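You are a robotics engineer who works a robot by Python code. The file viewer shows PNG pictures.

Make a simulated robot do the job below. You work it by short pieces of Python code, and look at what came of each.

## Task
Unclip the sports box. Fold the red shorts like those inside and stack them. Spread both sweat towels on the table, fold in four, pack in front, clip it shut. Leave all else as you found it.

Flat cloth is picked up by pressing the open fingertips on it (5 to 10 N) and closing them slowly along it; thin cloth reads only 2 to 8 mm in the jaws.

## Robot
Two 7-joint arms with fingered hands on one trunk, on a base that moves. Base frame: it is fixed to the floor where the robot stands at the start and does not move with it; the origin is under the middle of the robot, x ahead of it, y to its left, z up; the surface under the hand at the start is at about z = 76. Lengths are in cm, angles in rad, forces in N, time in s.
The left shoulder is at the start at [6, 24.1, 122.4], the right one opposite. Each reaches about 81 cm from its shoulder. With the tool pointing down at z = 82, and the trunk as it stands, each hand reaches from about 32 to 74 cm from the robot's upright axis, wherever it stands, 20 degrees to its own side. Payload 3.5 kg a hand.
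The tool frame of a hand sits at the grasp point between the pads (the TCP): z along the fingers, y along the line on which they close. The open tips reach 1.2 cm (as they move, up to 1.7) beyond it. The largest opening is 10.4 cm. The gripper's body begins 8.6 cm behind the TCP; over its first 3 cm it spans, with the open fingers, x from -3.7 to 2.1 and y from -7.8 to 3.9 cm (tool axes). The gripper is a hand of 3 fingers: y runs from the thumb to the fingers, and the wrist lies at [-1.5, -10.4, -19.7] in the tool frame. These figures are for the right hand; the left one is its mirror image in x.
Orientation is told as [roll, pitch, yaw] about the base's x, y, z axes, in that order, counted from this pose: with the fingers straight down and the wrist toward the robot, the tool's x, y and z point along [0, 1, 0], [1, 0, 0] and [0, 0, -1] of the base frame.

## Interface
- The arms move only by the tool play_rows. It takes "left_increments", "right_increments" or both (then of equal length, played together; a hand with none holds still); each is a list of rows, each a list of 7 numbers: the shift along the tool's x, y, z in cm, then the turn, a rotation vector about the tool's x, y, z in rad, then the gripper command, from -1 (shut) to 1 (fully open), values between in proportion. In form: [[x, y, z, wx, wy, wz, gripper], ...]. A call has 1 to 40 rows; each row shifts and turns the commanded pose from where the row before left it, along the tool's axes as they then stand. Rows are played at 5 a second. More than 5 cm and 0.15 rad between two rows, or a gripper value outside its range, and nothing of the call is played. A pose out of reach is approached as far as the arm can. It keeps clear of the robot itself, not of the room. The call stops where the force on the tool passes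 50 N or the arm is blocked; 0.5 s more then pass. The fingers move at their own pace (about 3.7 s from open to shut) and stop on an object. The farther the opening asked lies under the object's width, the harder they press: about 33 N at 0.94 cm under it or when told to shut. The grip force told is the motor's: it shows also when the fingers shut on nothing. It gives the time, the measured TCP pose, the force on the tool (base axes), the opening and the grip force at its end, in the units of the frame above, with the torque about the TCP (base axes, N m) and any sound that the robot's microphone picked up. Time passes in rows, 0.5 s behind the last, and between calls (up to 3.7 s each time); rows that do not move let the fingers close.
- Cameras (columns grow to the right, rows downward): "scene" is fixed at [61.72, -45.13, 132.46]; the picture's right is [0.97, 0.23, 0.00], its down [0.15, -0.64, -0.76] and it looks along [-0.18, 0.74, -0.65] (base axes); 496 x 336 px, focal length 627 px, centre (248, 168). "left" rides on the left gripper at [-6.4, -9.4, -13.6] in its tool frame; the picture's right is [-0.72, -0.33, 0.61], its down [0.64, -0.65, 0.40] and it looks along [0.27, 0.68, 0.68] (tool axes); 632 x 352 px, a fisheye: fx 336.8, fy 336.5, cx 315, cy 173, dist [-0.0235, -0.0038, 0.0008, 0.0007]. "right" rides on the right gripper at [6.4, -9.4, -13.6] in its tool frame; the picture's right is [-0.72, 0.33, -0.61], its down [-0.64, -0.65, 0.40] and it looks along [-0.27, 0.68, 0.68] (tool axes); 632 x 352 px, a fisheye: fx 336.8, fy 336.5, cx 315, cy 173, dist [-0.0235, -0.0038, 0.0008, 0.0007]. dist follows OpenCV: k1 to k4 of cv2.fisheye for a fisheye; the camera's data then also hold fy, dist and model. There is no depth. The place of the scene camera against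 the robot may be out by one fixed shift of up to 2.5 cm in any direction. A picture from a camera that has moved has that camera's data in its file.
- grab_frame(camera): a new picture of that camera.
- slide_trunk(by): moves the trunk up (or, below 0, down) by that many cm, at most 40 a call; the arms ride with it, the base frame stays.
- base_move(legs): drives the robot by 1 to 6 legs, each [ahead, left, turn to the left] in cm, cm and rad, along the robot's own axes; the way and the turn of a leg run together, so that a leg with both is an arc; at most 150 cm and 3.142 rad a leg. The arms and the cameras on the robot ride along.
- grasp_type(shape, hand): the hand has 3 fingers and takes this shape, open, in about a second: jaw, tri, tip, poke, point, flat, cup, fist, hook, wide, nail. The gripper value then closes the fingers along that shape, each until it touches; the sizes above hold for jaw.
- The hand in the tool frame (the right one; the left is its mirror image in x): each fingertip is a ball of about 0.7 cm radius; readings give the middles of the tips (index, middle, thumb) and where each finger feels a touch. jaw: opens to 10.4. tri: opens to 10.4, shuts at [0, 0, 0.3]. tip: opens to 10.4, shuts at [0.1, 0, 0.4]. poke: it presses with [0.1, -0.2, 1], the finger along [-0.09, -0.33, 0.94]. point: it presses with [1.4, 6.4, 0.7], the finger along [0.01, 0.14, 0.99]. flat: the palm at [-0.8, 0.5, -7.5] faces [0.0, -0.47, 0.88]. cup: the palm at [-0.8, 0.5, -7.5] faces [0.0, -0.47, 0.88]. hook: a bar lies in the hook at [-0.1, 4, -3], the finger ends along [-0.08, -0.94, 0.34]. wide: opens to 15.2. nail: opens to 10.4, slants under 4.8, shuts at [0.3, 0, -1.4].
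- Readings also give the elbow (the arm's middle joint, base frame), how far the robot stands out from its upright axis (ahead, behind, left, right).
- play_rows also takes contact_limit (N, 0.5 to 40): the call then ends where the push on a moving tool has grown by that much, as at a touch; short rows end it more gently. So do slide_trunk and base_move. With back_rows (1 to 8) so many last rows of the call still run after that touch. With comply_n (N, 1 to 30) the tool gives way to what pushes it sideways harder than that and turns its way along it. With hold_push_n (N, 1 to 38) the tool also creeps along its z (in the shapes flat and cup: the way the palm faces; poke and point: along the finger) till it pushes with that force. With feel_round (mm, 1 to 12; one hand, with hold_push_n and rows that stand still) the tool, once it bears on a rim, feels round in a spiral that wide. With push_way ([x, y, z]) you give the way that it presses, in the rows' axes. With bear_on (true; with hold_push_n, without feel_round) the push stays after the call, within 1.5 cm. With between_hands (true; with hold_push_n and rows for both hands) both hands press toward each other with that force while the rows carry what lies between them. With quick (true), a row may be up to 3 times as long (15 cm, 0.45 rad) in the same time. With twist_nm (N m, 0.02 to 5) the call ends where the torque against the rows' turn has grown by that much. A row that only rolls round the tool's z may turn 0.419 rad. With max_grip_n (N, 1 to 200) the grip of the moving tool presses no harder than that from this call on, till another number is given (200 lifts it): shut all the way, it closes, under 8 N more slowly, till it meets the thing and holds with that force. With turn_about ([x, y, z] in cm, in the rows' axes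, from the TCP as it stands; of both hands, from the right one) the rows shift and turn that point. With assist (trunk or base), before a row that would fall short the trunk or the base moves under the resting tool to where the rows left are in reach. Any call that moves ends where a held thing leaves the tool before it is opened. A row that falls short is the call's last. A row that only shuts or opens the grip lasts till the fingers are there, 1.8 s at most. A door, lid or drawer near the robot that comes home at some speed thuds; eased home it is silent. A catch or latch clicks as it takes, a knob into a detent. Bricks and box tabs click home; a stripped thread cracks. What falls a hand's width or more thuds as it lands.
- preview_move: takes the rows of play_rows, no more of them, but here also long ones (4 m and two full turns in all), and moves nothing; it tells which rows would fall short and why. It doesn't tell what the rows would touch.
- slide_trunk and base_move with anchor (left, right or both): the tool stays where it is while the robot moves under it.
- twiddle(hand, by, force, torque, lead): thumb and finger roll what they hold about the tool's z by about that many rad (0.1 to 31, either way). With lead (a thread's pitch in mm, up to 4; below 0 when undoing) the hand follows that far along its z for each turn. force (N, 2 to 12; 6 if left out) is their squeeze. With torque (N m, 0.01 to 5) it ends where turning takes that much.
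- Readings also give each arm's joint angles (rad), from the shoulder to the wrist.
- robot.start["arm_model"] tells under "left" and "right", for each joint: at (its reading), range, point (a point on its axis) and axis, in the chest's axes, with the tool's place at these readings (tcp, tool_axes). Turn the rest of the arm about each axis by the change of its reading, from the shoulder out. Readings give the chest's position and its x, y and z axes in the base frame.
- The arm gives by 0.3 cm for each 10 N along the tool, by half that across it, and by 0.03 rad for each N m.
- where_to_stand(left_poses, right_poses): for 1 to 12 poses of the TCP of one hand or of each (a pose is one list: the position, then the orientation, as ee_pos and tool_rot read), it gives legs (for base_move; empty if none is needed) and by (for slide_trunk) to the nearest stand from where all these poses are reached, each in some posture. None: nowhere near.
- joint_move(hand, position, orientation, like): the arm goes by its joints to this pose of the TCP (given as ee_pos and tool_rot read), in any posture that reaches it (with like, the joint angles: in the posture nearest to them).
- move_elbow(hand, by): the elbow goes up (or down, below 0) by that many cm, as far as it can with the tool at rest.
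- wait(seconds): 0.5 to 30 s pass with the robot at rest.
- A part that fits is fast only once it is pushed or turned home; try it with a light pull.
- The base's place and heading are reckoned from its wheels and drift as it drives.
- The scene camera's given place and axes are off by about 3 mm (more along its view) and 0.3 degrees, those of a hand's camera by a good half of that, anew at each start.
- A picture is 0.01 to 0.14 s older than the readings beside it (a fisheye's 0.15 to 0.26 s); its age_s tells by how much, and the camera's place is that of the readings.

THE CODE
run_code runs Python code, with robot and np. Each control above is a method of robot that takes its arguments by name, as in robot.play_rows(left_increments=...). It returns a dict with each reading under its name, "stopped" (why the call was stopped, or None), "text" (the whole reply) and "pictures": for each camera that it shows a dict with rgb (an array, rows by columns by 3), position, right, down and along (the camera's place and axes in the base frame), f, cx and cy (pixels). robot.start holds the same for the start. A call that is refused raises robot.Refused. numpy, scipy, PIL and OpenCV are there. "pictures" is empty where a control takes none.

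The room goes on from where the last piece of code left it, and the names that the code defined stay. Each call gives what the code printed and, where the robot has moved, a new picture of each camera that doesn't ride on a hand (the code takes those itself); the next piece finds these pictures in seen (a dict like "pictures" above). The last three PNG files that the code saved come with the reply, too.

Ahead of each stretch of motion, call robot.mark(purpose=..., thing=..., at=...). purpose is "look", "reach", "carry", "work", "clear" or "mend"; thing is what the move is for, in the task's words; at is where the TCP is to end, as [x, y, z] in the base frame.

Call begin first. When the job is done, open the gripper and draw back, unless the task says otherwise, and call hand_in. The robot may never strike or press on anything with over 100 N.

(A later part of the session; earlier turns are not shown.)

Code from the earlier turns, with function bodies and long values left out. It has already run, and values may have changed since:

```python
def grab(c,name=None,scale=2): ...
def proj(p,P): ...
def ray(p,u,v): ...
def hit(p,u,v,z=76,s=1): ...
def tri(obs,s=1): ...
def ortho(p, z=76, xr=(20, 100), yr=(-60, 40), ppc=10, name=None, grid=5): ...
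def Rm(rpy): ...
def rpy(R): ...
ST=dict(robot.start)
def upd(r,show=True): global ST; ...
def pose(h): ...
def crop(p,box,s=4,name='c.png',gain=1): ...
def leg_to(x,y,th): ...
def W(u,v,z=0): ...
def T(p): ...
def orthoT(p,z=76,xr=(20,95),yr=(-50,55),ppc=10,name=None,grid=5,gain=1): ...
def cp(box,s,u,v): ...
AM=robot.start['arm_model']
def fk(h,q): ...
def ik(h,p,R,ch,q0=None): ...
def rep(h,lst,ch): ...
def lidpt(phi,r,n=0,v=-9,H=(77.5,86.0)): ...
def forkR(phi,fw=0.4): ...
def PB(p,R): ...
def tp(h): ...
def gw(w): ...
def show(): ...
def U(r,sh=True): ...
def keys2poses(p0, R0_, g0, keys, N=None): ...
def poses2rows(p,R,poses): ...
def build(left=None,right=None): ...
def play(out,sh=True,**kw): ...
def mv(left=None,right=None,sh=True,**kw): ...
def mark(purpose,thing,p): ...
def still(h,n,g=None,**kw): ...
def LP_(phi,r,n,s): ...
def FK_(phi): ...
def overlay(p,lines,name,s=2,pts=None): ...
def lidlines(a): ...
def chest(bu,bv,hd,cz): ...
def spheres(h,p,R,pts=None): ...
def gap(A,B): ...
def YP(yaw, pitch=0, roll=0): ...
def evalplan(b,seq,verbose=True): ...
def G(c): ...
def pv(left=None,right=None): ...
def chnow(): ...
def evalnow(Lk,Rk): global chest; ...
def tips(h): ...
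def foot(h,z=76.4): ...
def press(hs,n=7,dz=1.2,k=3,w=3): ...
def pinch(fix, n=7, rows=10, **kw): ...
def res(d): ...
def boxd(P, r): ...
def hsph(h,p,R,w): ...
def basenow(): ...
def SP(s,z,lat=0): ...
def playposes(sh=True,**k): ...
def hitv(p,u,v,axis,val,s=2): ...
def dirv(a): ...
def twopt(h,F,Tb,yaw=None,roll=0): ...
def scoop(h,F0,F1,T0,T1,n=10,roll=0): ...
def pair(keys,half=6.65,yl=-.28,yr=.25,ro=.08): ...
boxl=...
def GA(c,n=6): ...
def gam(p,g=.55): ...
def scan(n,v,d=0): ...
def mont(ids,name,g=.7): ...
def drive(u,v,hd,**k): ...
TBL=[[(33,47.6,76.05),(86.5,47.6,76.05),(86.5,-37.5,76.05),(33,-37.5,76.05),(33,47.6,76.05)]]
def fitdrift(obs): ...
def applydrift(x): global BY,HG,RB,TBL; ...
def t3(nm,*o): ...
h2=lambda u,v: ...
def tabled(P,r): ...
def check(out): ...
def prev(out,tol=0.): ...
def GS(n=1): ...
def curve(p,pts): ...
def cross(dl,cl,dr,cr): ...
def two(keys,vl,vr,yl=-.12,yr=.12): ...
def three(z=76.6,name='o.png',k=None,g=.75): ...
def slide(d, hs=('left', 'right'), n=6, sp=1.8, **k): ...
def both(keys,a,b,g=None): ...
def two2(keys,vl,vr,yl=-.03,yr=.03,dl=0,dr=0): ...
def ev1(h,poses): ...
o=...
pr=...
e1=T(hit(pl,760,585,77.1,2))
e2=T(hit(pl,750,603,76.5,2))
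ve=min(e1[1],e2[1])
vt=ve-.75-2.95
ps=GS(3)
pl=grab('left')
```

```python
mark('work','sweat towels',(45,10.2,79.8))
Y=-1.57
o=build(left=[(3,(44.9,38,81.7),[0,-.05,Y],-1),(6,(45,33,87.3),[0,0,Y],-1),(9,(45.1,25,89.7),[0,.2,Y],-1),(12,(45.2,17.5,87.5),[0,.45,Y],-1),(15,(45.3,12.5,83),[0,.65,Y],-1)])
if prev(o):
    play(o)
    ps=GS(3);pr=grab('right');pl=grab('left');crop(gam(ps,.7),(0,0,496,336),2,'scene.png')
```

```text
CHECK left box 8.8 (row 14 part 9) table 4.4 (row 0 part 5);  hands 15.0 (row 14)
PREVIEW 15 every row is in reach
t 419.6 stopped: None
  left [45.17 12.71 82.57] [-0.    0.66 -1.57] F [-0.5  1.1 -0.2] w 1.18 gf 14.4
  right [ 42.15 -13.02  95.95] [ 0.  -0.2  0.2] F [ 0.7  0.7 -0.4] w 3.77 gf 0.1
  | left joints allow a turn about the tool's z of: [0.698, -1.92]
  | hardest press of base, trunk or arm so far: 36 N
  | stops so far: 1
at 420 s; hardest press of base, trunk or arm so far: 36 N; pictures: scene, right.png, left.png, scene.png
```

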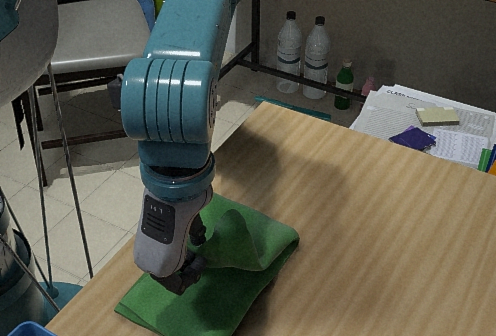

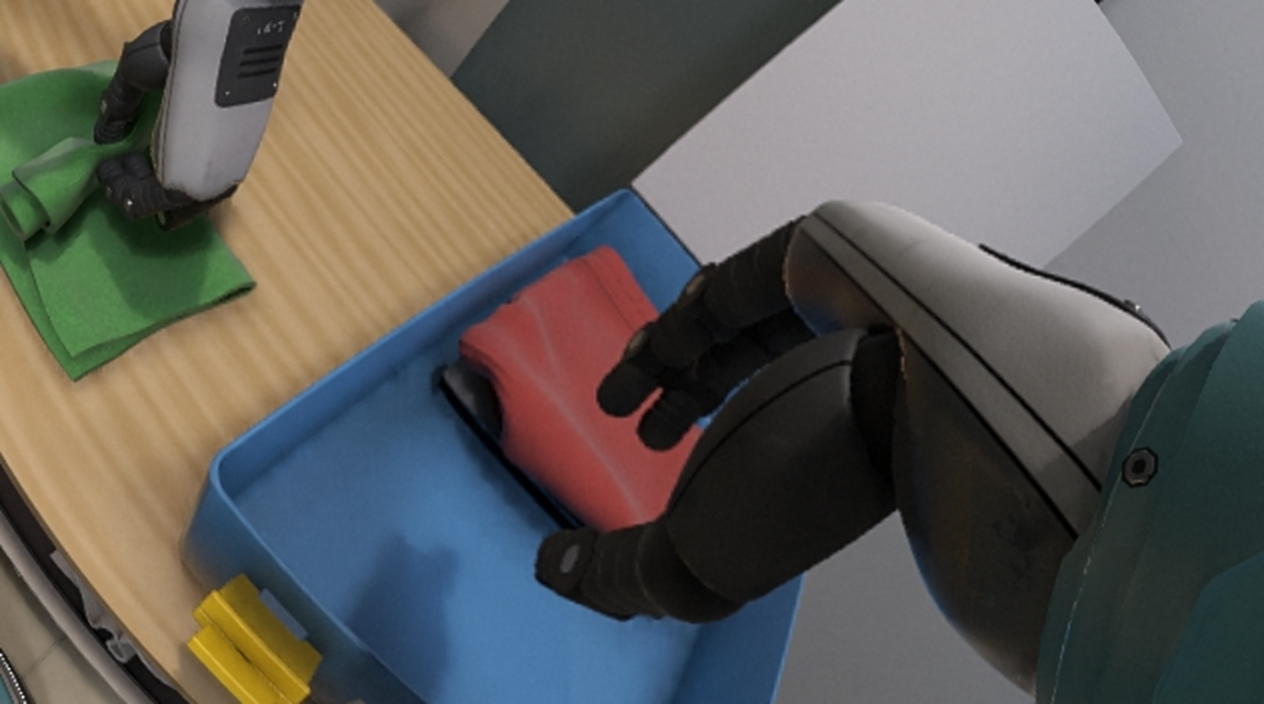

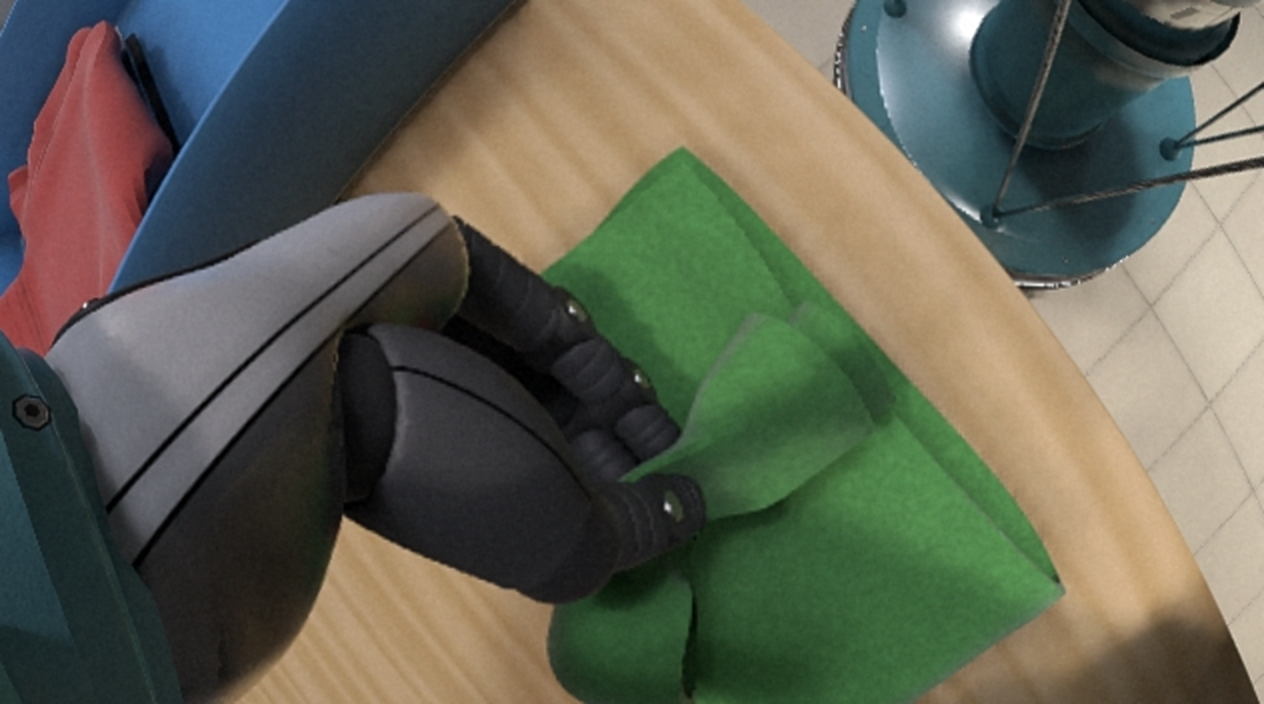

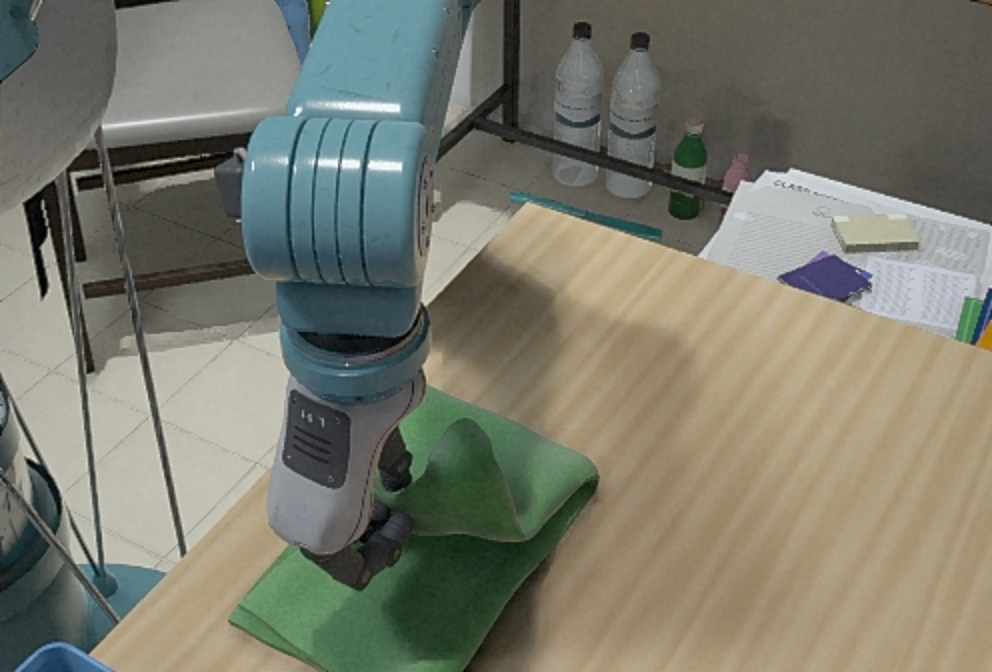

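```python
o=build(left=[(3,(45.5,10.0,79.9),[0,.75,Y],-1),(7,(45.5,9.7,80.9),[0,.75,Y],gw(3.4)),(10,(45.5,8.0,84),[0,.6,Y],gw(3.8)),(15,(44,14,91),[0,.15,-1.1],gw(4.2))])
if prev(o):
    play(o,max_grip_n=200)
    ps=GS(3);pr=grab('right');pl=grab('left');crop(gam(ps,.7),(0,0,496,336),2,'scene.png')
```

```text
CHECK left box 4.6 (row 9 part 9) table 3.5 (row 4 part 3);  hands 10.1 (row 8)
PREVIEW 19 every row is in reach
t 424.3 stopped: None
  left [43.99 13.96 91.  ] [ 0.    0.15 -1.1 ] F [ 0.7 -0.1 -0.6] w 4.18 gf 0.2
  right [ 42.15 -13.08  95.92] [ 0.  -0.2  0.2] F [0.6 0.1 0.2] w 3.77 gf 0.1
  | left joints allow a turn about the tool's z of: [2.967, -1.222]
  | hardest press of base, trunk or arm so far: 36 N
  | stops so far: 1
at 424 s; hardest press of base, trunk or arm so far: 36 N; pictures: scene, right.png, left.png, scene.png
```

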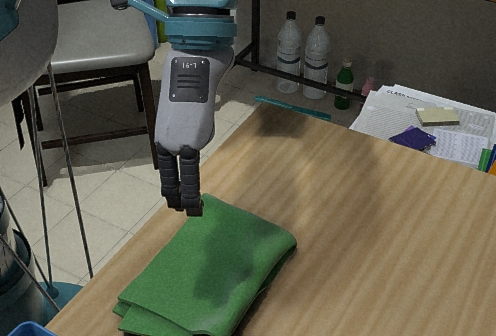

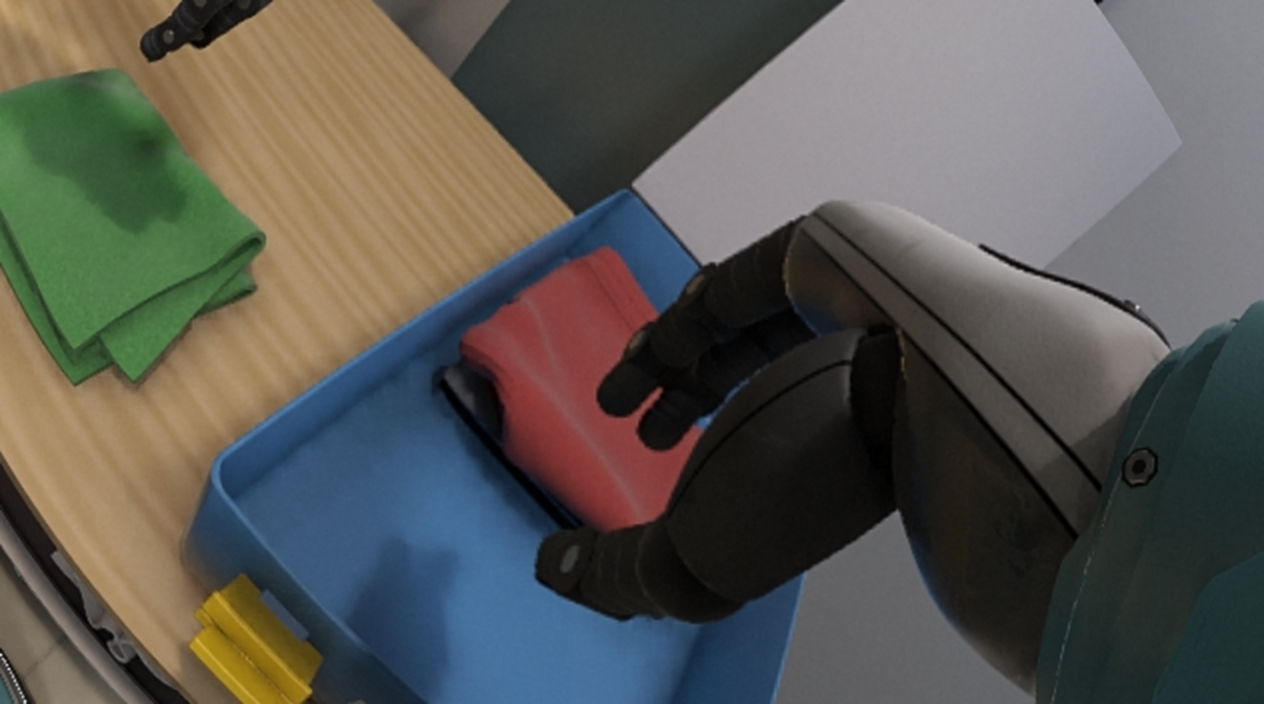

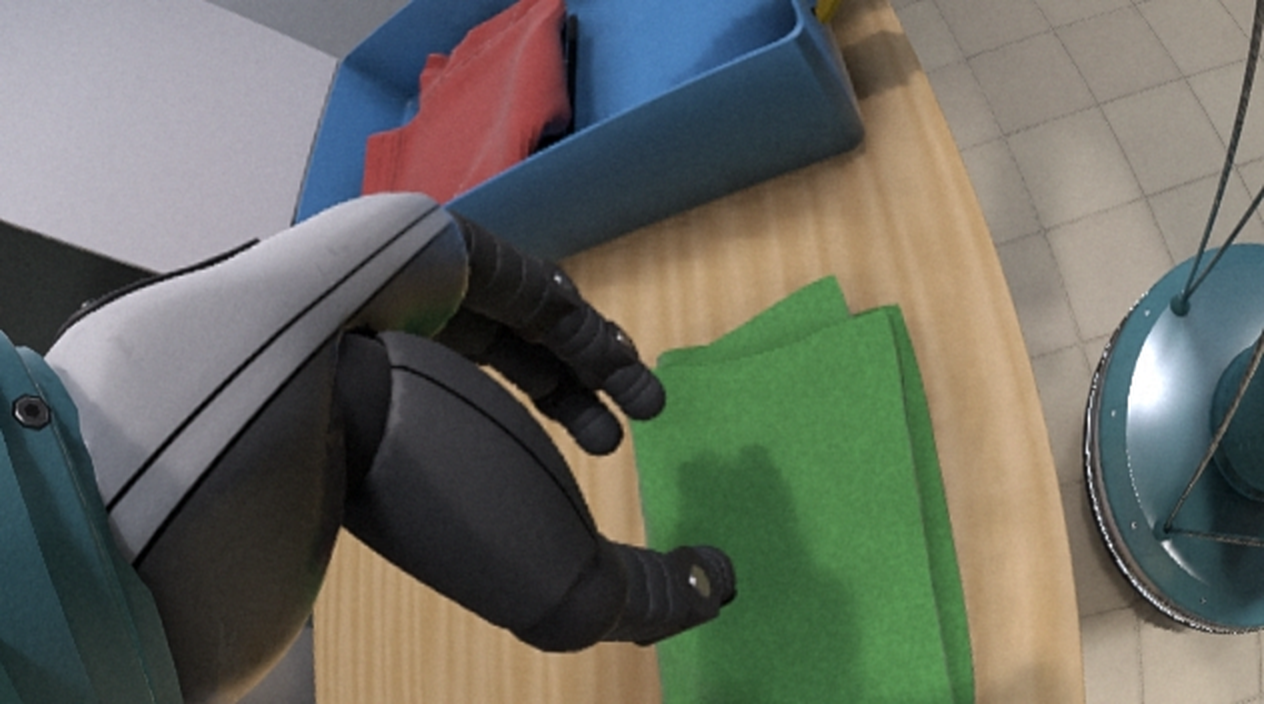

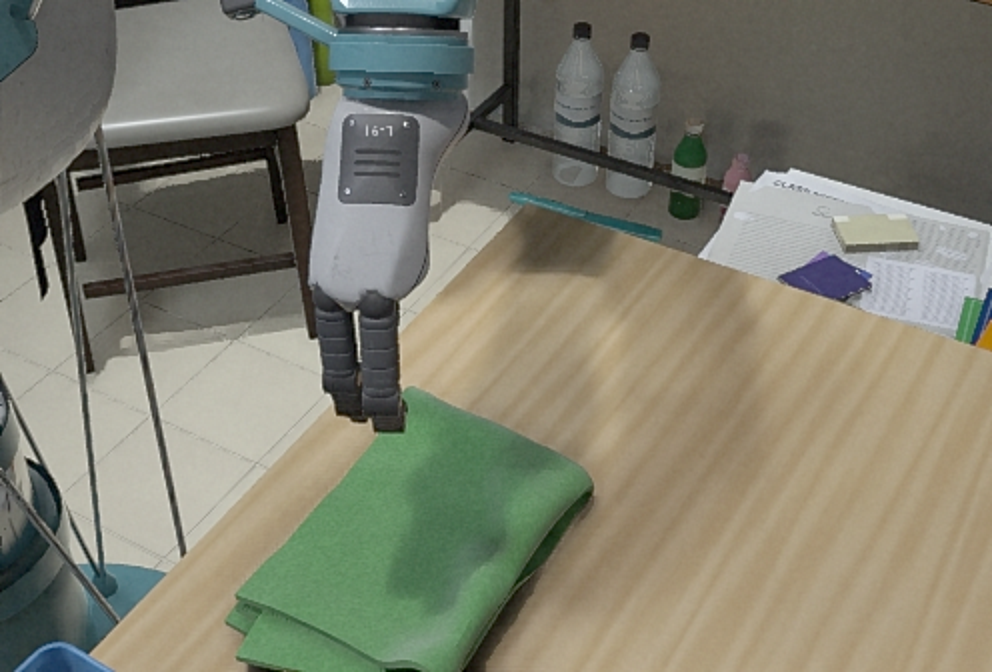

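```python
three(77.8,k=dict(xr=(32,60),yr=(-8,32),ppc=17))
t3('right far',(pr,*h2(263,238)),(pl,*h2(658,365)))
t3('left far',(pr,*h2(122,70)),(ps,*h2(590,478)))
t3('near right top',(pr,*h2(74,349)),(pl,*h2(886,307)),(ps,*h2(236,596)))
t3('stick',(pr,*h2(134,381)),(pl,*h2(834,276)),(ps,*h2(237,657)))
t3('rim corner',(pr,*h2(213,462)),(pl,*h2(800,33)))
print('grey',T(hit(pr,437,378,77,2)).round(1),T(hit(pr,570,525,77,2)).round(1))
overlay(pr,[boxl(),boxl(76.4)]+TBL,'right.png');overlay(pl,[boxl(),boxl(76.4)]+TBL,'left.png')
```

```text
right far [51.3  5.2 79.8] [0.9, 0.9]
left far [52.7 23.6 77.6] [0.09, 0.09]
near right top [39.8  5.5 77.9] [0.15, 0.55, 0.43]
stick [42.   2.8 77.2] [0.09, 0.45, 0.38]
rim corner [38.7 -4.7 86. ] [0.22, 0.22]
grey [58.4 -6.8 77. ] [ 58.  -19.3  77. ]
at 424 s; hardest press of base, trunk or arm so far: 36 N; pictures: o.png, right.png, left.png
```

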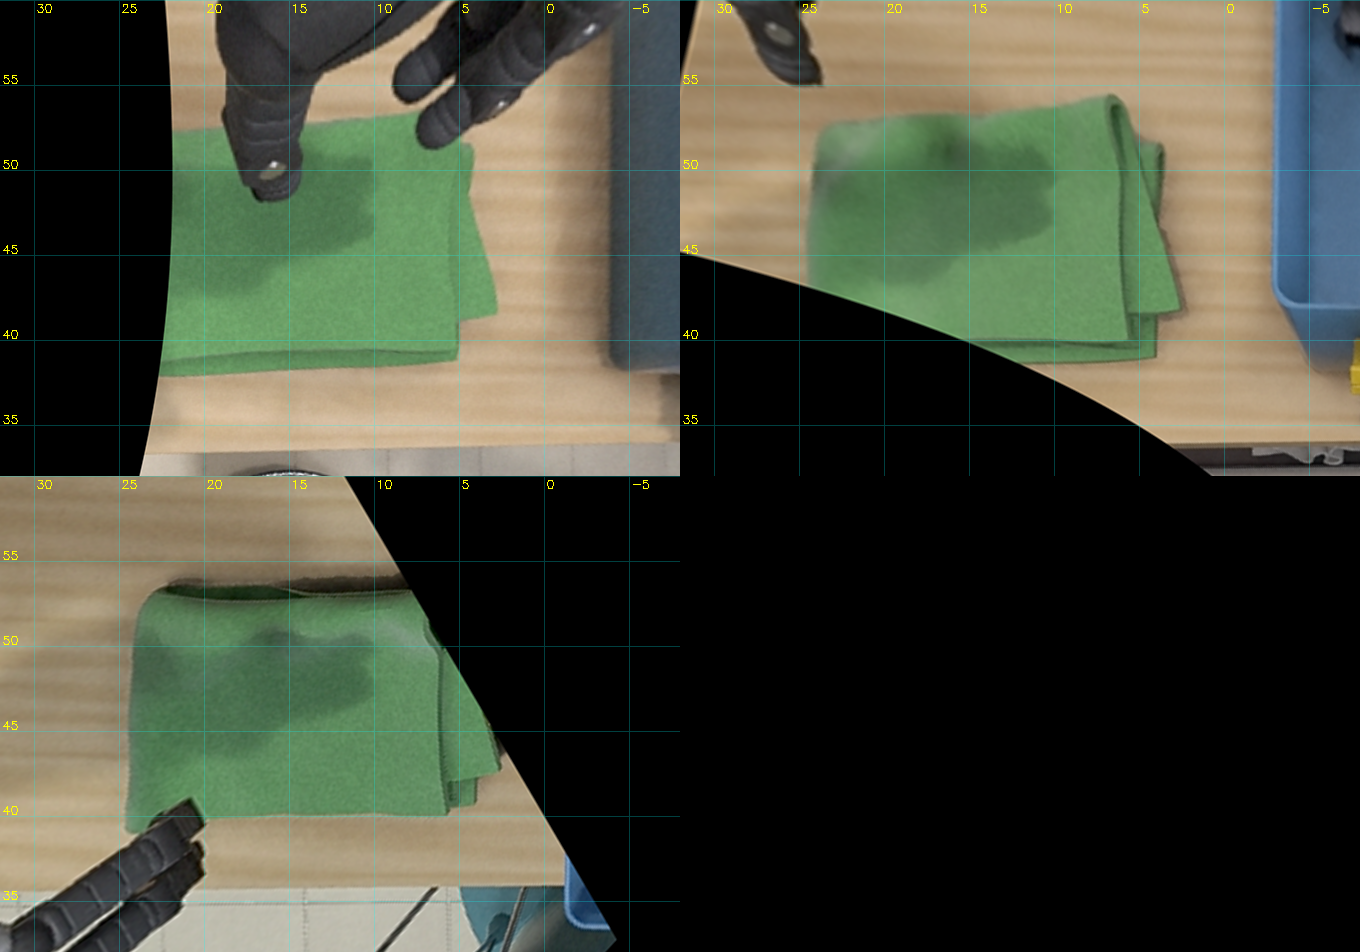

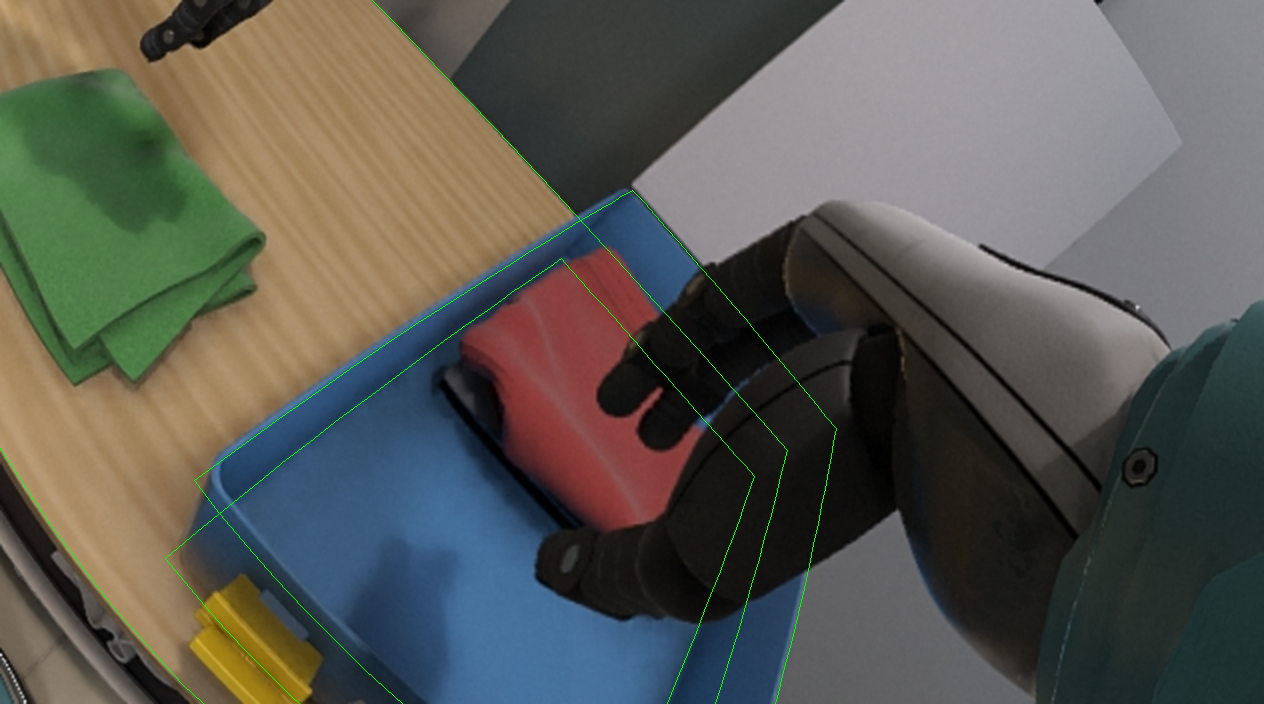

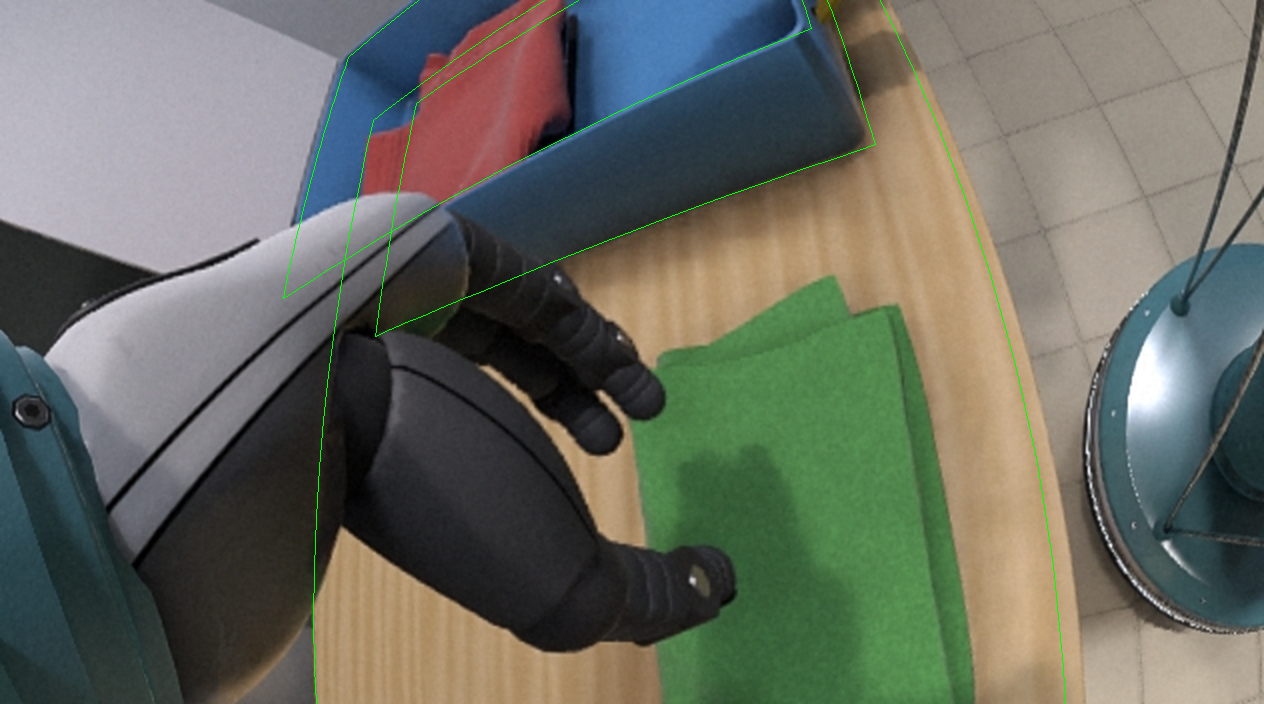

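```python
mark('reach','sweat towels',(47,12.5,79))
o=build(left=[(6,(42,30,92),[0,0,-.8],gw(4)),(12,(40,36,92),[0,-.1,-.7],gw(4))],
        right=[(4,(45,-4,94),[0,-.12,.12],gw(7.6)),(9,(46.8,10.5,87),[0,-.02,.05],gw(7.6)),(13,(47,12.5,80.3),[0,0,.03],gw(7.6))])
if prev(o):
    play(o);print(T(ST['right_elbow']),ST['right_joint angles'],tips('right').round(1))
    ps=GS(3);pr=grab('right');pl=grab('left');crop(gam(ps,.7),(0,0,496,336),2,'scene.png')
```

```text
CHECK left box 19.3 (row 0 part 3) table 16.6 (row 0 part 3); right box 6.6 (row 4 part 2) table 5.9 (row 12 part 5);  hands 12.5 (row 12)
PREVIEW 13 every row is in reach
t 427.4 stopped: None
  left [39.96 35.98 92.05] [-0.   -0.09 -0.7 ] F [-0.3 -0.7 -0.4] w 4.03 gf 0.1
  right [46.8  12.61 80.3 ] [0.   0.01 0.04] F [0.2 0.6 0.3] w 7.81 gf 0.1
  | left joints allow a turn about the tool's z of: [0.0, -1.571]
  | right joints allow a turn about the tool's z of: [1.047, -1.222]
  | hardest press of base, trunk or arm so far: 36 N
  | stops so far: 1
[ 28.31929612 -16.00616966 102.1       ] [0.798, 0.164, -1.395, 1.588, 0.094, -1.417, 1.354] [[51.3 13.4 79.9]
 [51.4 11.6 79.8]
 [42.1 12.4 80.1]]
at 427 s; hardest press of base, trunk or arm so far: 36 N; pictures: scene, right.png, left.png, scene.png
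```

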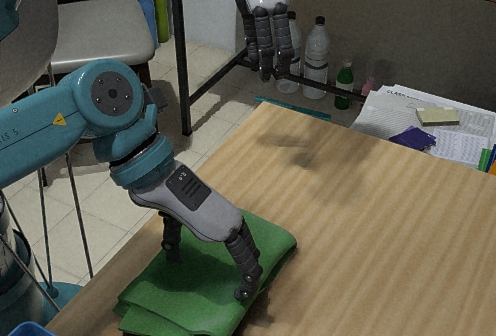

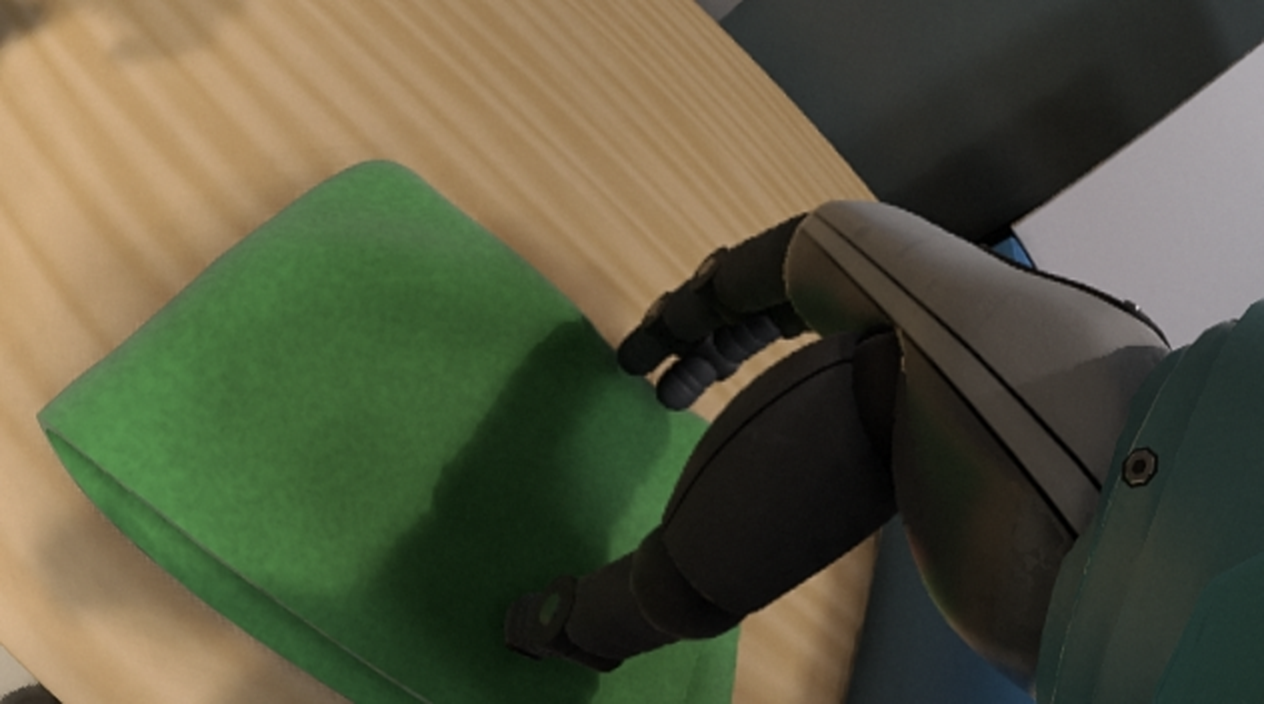

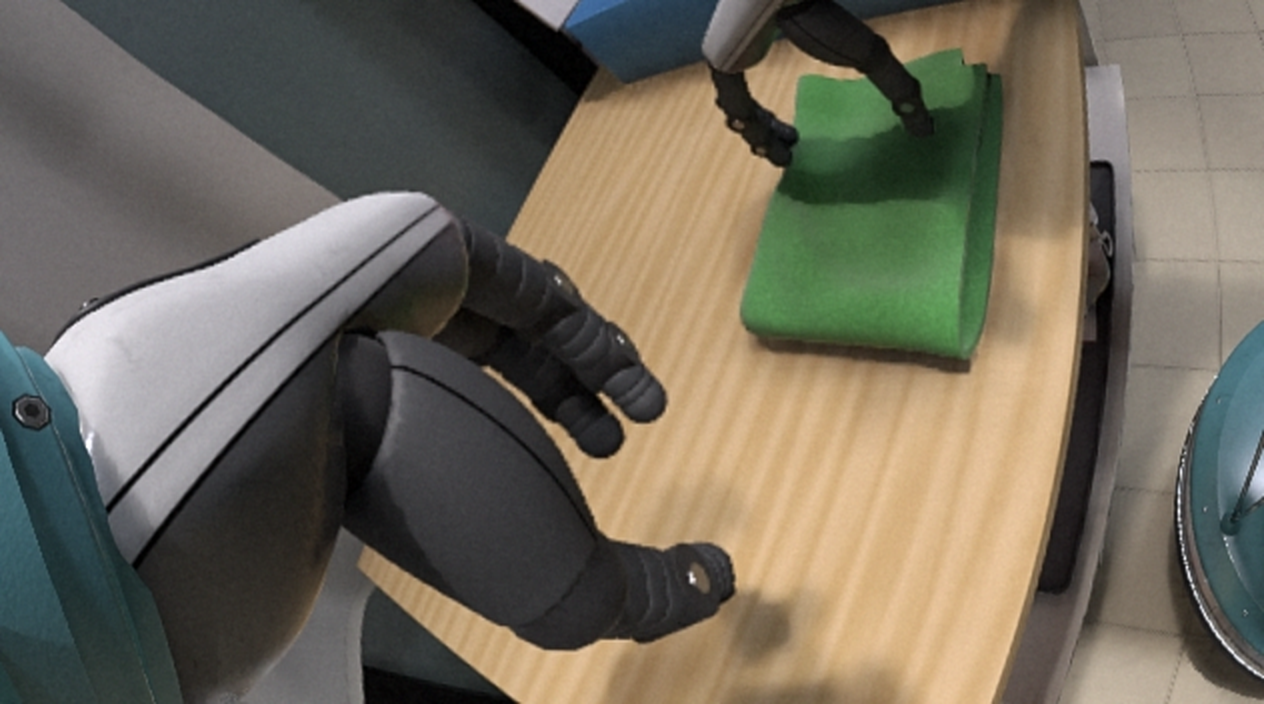

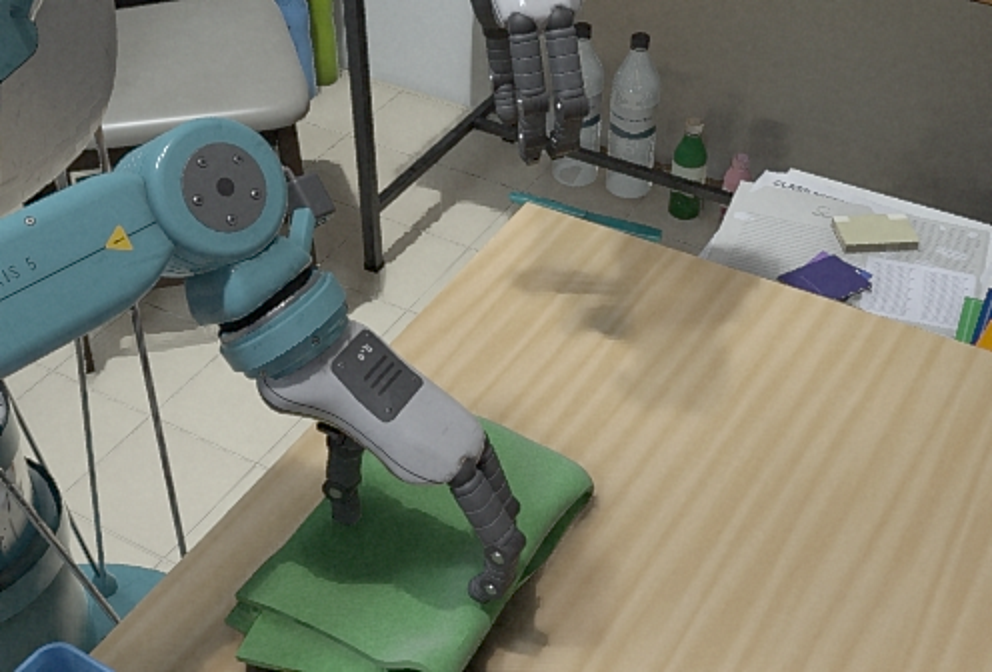

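```python
mark('work','sweat towels',(46.6,12.6,78.2))
mv(right=[(2,(46.6,12.6,79),[0,0,.03],gw(7.6))],sh=False);press(('right',),7,dz=.7,k=2,w=2)
pinch({'right':0},n=6,rows=14,max_grip_n=18)
mark('carry','sweat towels',(46.6,12.6,84))
p,R=tp('right');mv(right=[(5,p+[0,0,6],None,-1)])
ps=GS(3);pr=grab('right');pl=grab('left');crop(gam(ps,.7),(0,0,496,336),2,'scene.png')
```

```text
| right joints allow a turn about the tool's z of: [1.047, -1.222]
  | hardest press of base, trunk or arm so far: 36 N
  | stops so far: 1
t 429.7 stopped: None
  left [39.95 35.97 92.06] [-0.   -0.09 -0.7 ] F [-0.4 -0.5 -0.4] w 4.03 gf 0.0
  right [46.73 12.62 78.36] [ 0.01 -0.    0.03] F [-0.1 -0.5  5.4] w 6.22 gf 0.4
  | left_mean force: [-0.38, -0.53, -0.53]
  | right_mean force: [0.36, -0.19, 4.63]
  | right joints allow a turn about the tool's z of: [0.873, -1.222]
  | hardest press of base, trunk or arm so far: 36 N
  | stops so far: 1
t 434.5 stopped: None
  left [39.96 35.97 92.06] [-0.   -0.09 -0.7 ] F [-0.3 -0.6 -0.6] w 4.03 gf 0.1
  right [46.69 12.63 78.26] [ 0.   -0.01  0.03] F [0.8 0.6 5.8] w 2.29 gf 18.1
  | left_mean force: [-0.44, -0.53, -0.5]
  | right_mean force: [0.44, 0.08, 5.68]
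  | right joints allow a turn about the tool's z of: [0.873, -1.222]
  | hardest press of base, trunk or arm so far: 36 N
  | stops so far: 1
t 436.2 stopped: None
  left [39.98 35.97 92.05] [-0.   -0.09 -0.7 ] F [-0.1 -0.3 -0.7] w 4.03 gf 0.0
  right [46.63 12.6  84.01] [ 0.   -0.    0.03] F [ 0.4  0.4 -0.9] w 2.0 gf 17.6
  | right joints allow a turn about the tool's z of: [1.047, -2.793]
  | hardest press of base, trunk or arm so far: 36 N
  | stops so far: 1
at 437 s; hardest press of base, trunk or arm so far: 36 N; pictures: scene, right.png, left.png, scene.png
```

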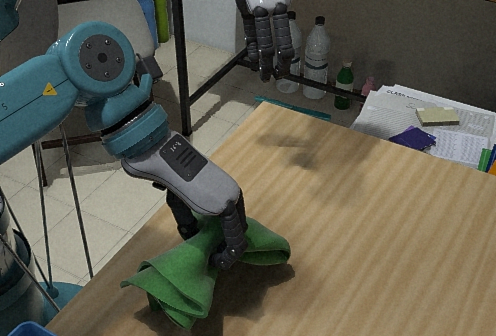

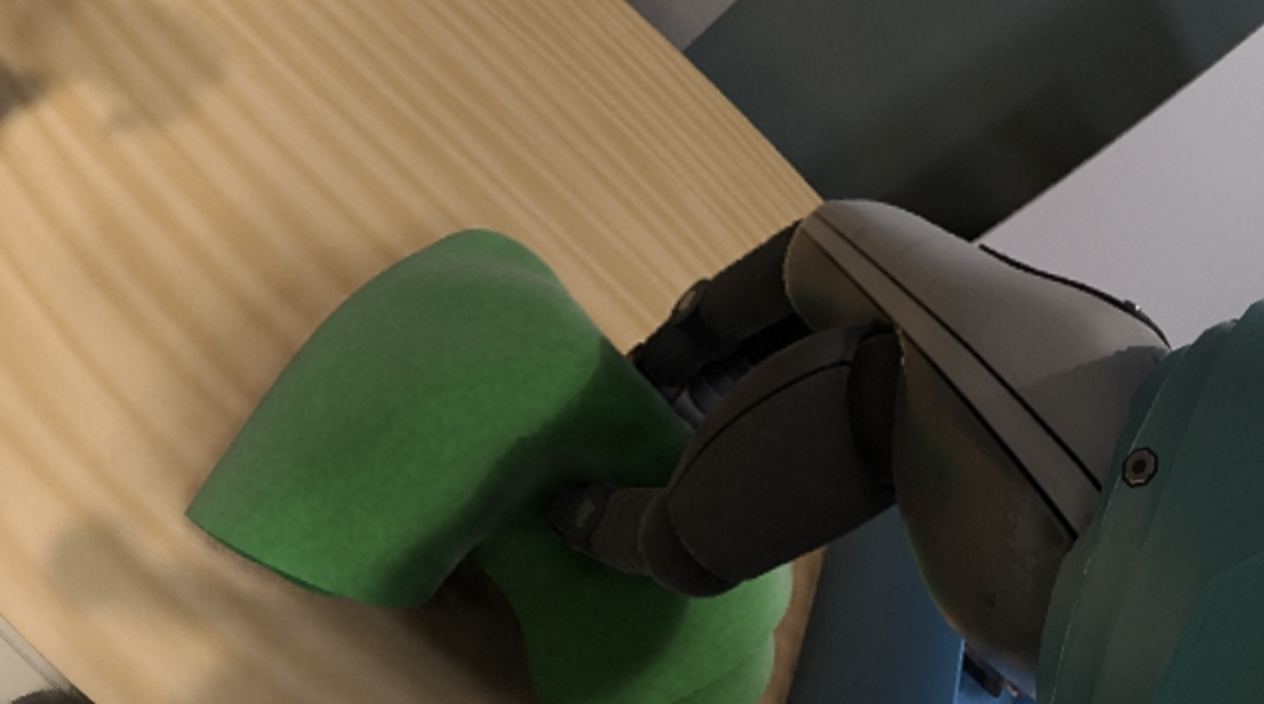

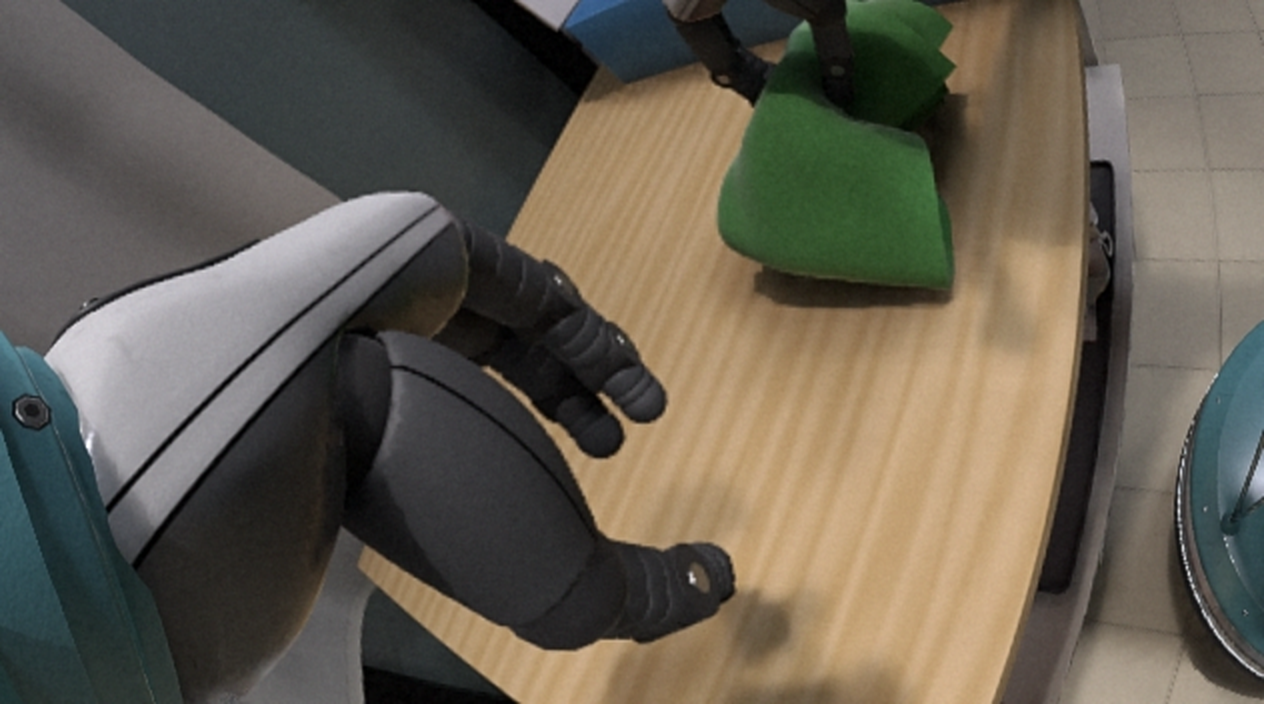

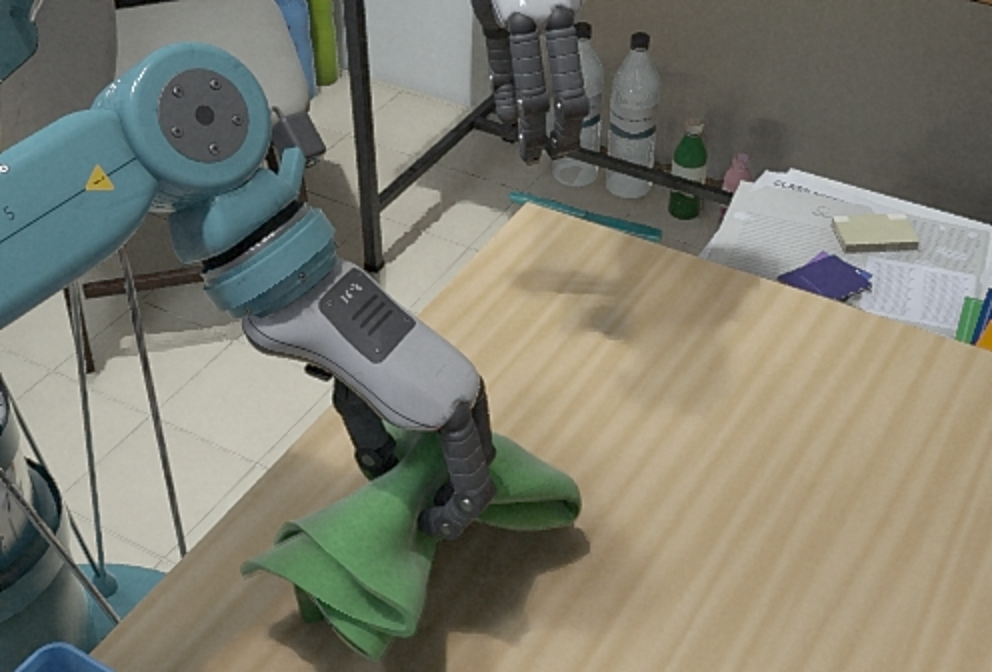

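```python
mark('carry','sweat towels',(48,-19.3,78.7))
o=build(right=[(4,(46.8,10.5,94.5),[0,0,.03],-1),(8,(47.5,-5,96.5),[0,0,.02],-1),(12,(48,-19,94),[0,0,0],-1),(16,(48,-20.3,84),[0,0,0],-1),(20,(48,-19.3,79),[0,0,0],-1)],
        left=[(20,(42,12,97),[0,-.1,-.6],gw(4))])
if prev(o):
    play(o)
    pr=grab('right');pl=grab('left')
```

```text
CHECK left box 17.8 (row 19 part 0) table 17.6 (row 0 part 5); right box 3.4 (row 19 part 10) table 4.6 (row 19 part 5);  hands 11.7 (row 1)
PREVIEW 20 every row is in reach
t 441.6 stopped: None
  left [41.99 12.01 97.11] [-0.  -0.1 -0.6] F [-0.1 -0.1  0.5] w 4.03 gf 0.1
  right [ 48.12 -19.3   79.4 ] [-0.  0.  0.] F [-1.2 -0.9  7.6] w 1.92 gf 17.9
  | left joints allow a turn about the tool's z of: [4.014, -0.698]
  | right joints allow a turn about the tool's z of: [3.316, -0.524]
  | hardest press of base, trunk or arm so far: 36 N
  | stops so far: 1
at 442 s; hardest press of base, trunk or arm so far: 36 N; pictures: scene, right.png, left.png
```

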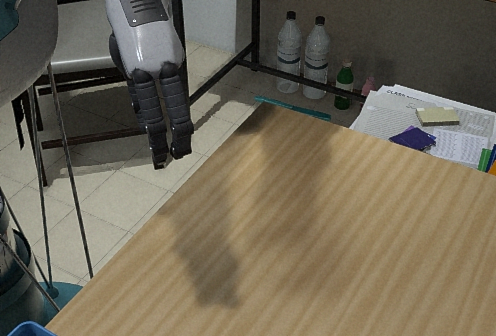

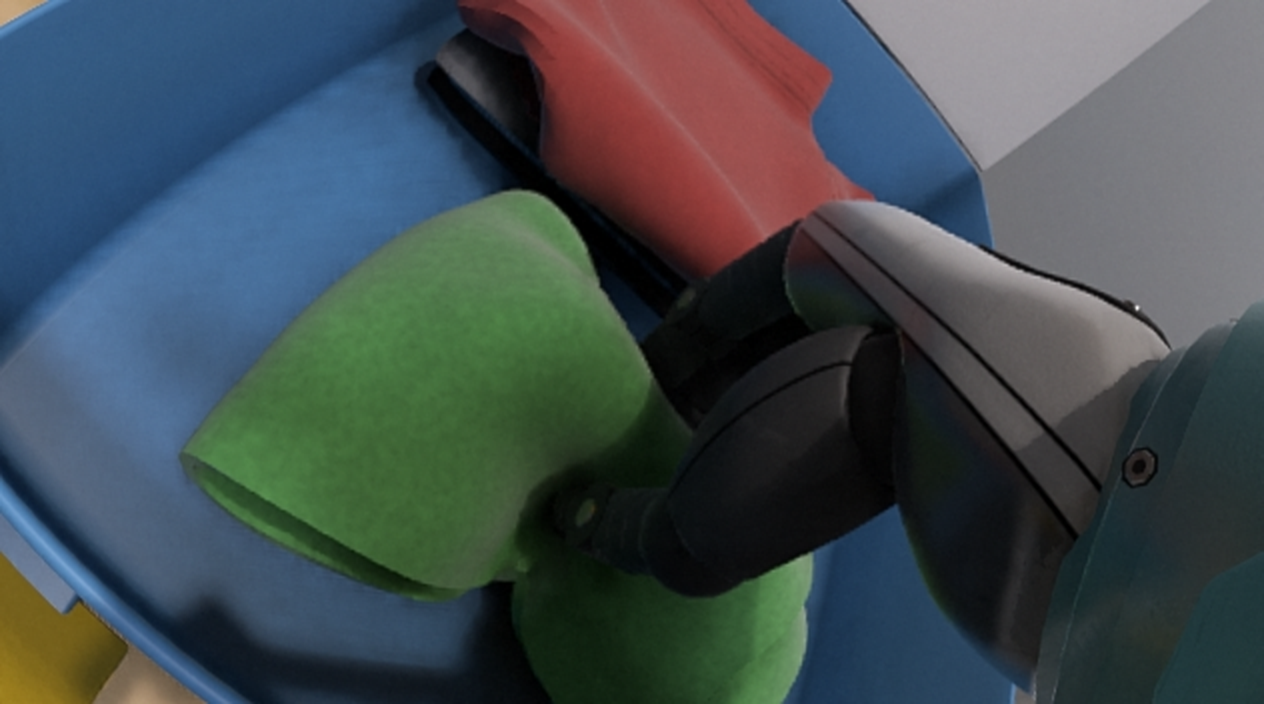

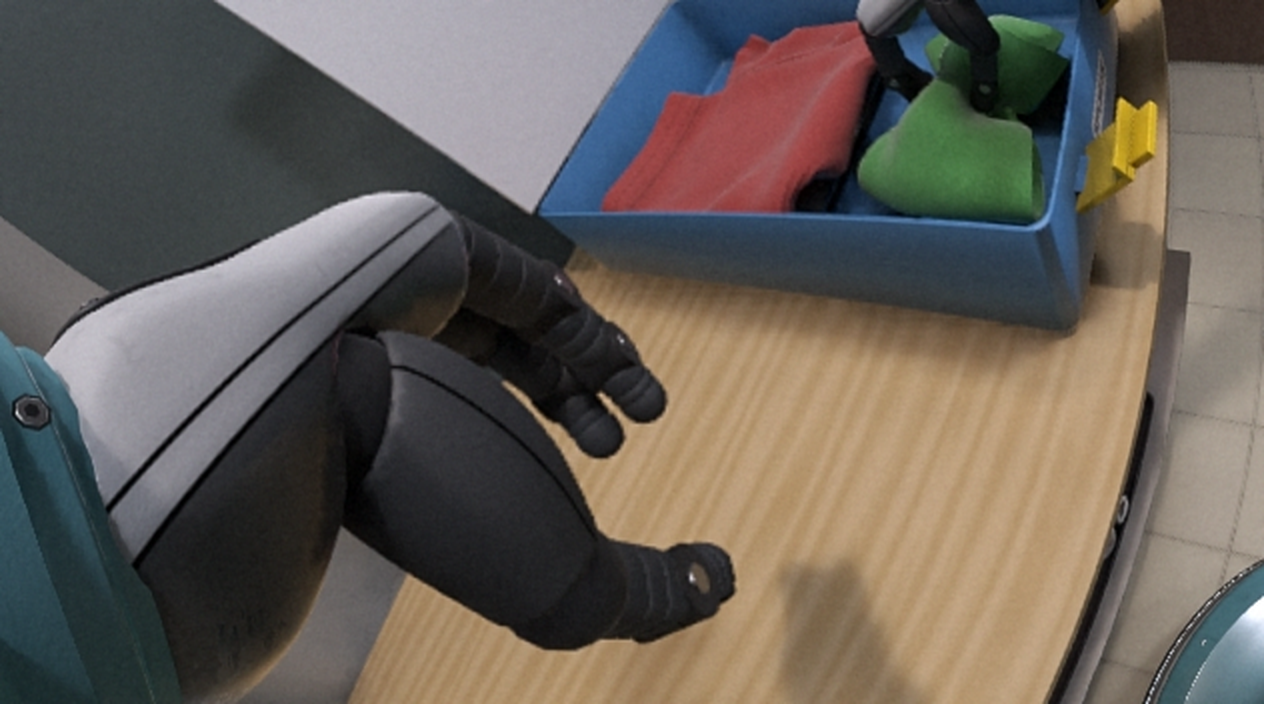

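```python
mark('clear','sweat towels',(47,-17,93))
p,R=tp('right')
k=[(i,p+[0,0,-.03*i],None,gw(2+5.5*i/10)) for i in range(1,11)]+[(13,p+[0,0,4],None,gw(7.5)),(18,(45,-20,93),[0,-.05,.1],gw(5))]
o=build(right=k)
if prev(o):
    play(o,max_grip_n=200)
    pr=grab('right');pl=grab('left')
```

```text
CHECK right box 3.5 (row 9 part 10) table 4.7 (row 9 part 5);  hands 20.3 (row 12)
PREVIEW 18 every row is in reach
t 447.9 stopped: None
  left [42.02 12.04 97.06] [-0.01 -0.1  -0.6 ] F [ 0.  -0.5  0.8] w 4.03 gf 0.1
  right [ 44.99 -19.93  92.75] [-0.   -0.05  0.1 ] F [ 0.4 -0.1 -0.2] w 4.66 gf 0.0
  | right joints allow a turn about the tool's z of: [1.047, -3.84]
  | hardest press of base, trunk or arm so far: 36 N
  | stops so far: 1
at 448 s; hardest press of base, trunk or arm so far: 36 N; pictures: scene, right.png, left.png
```

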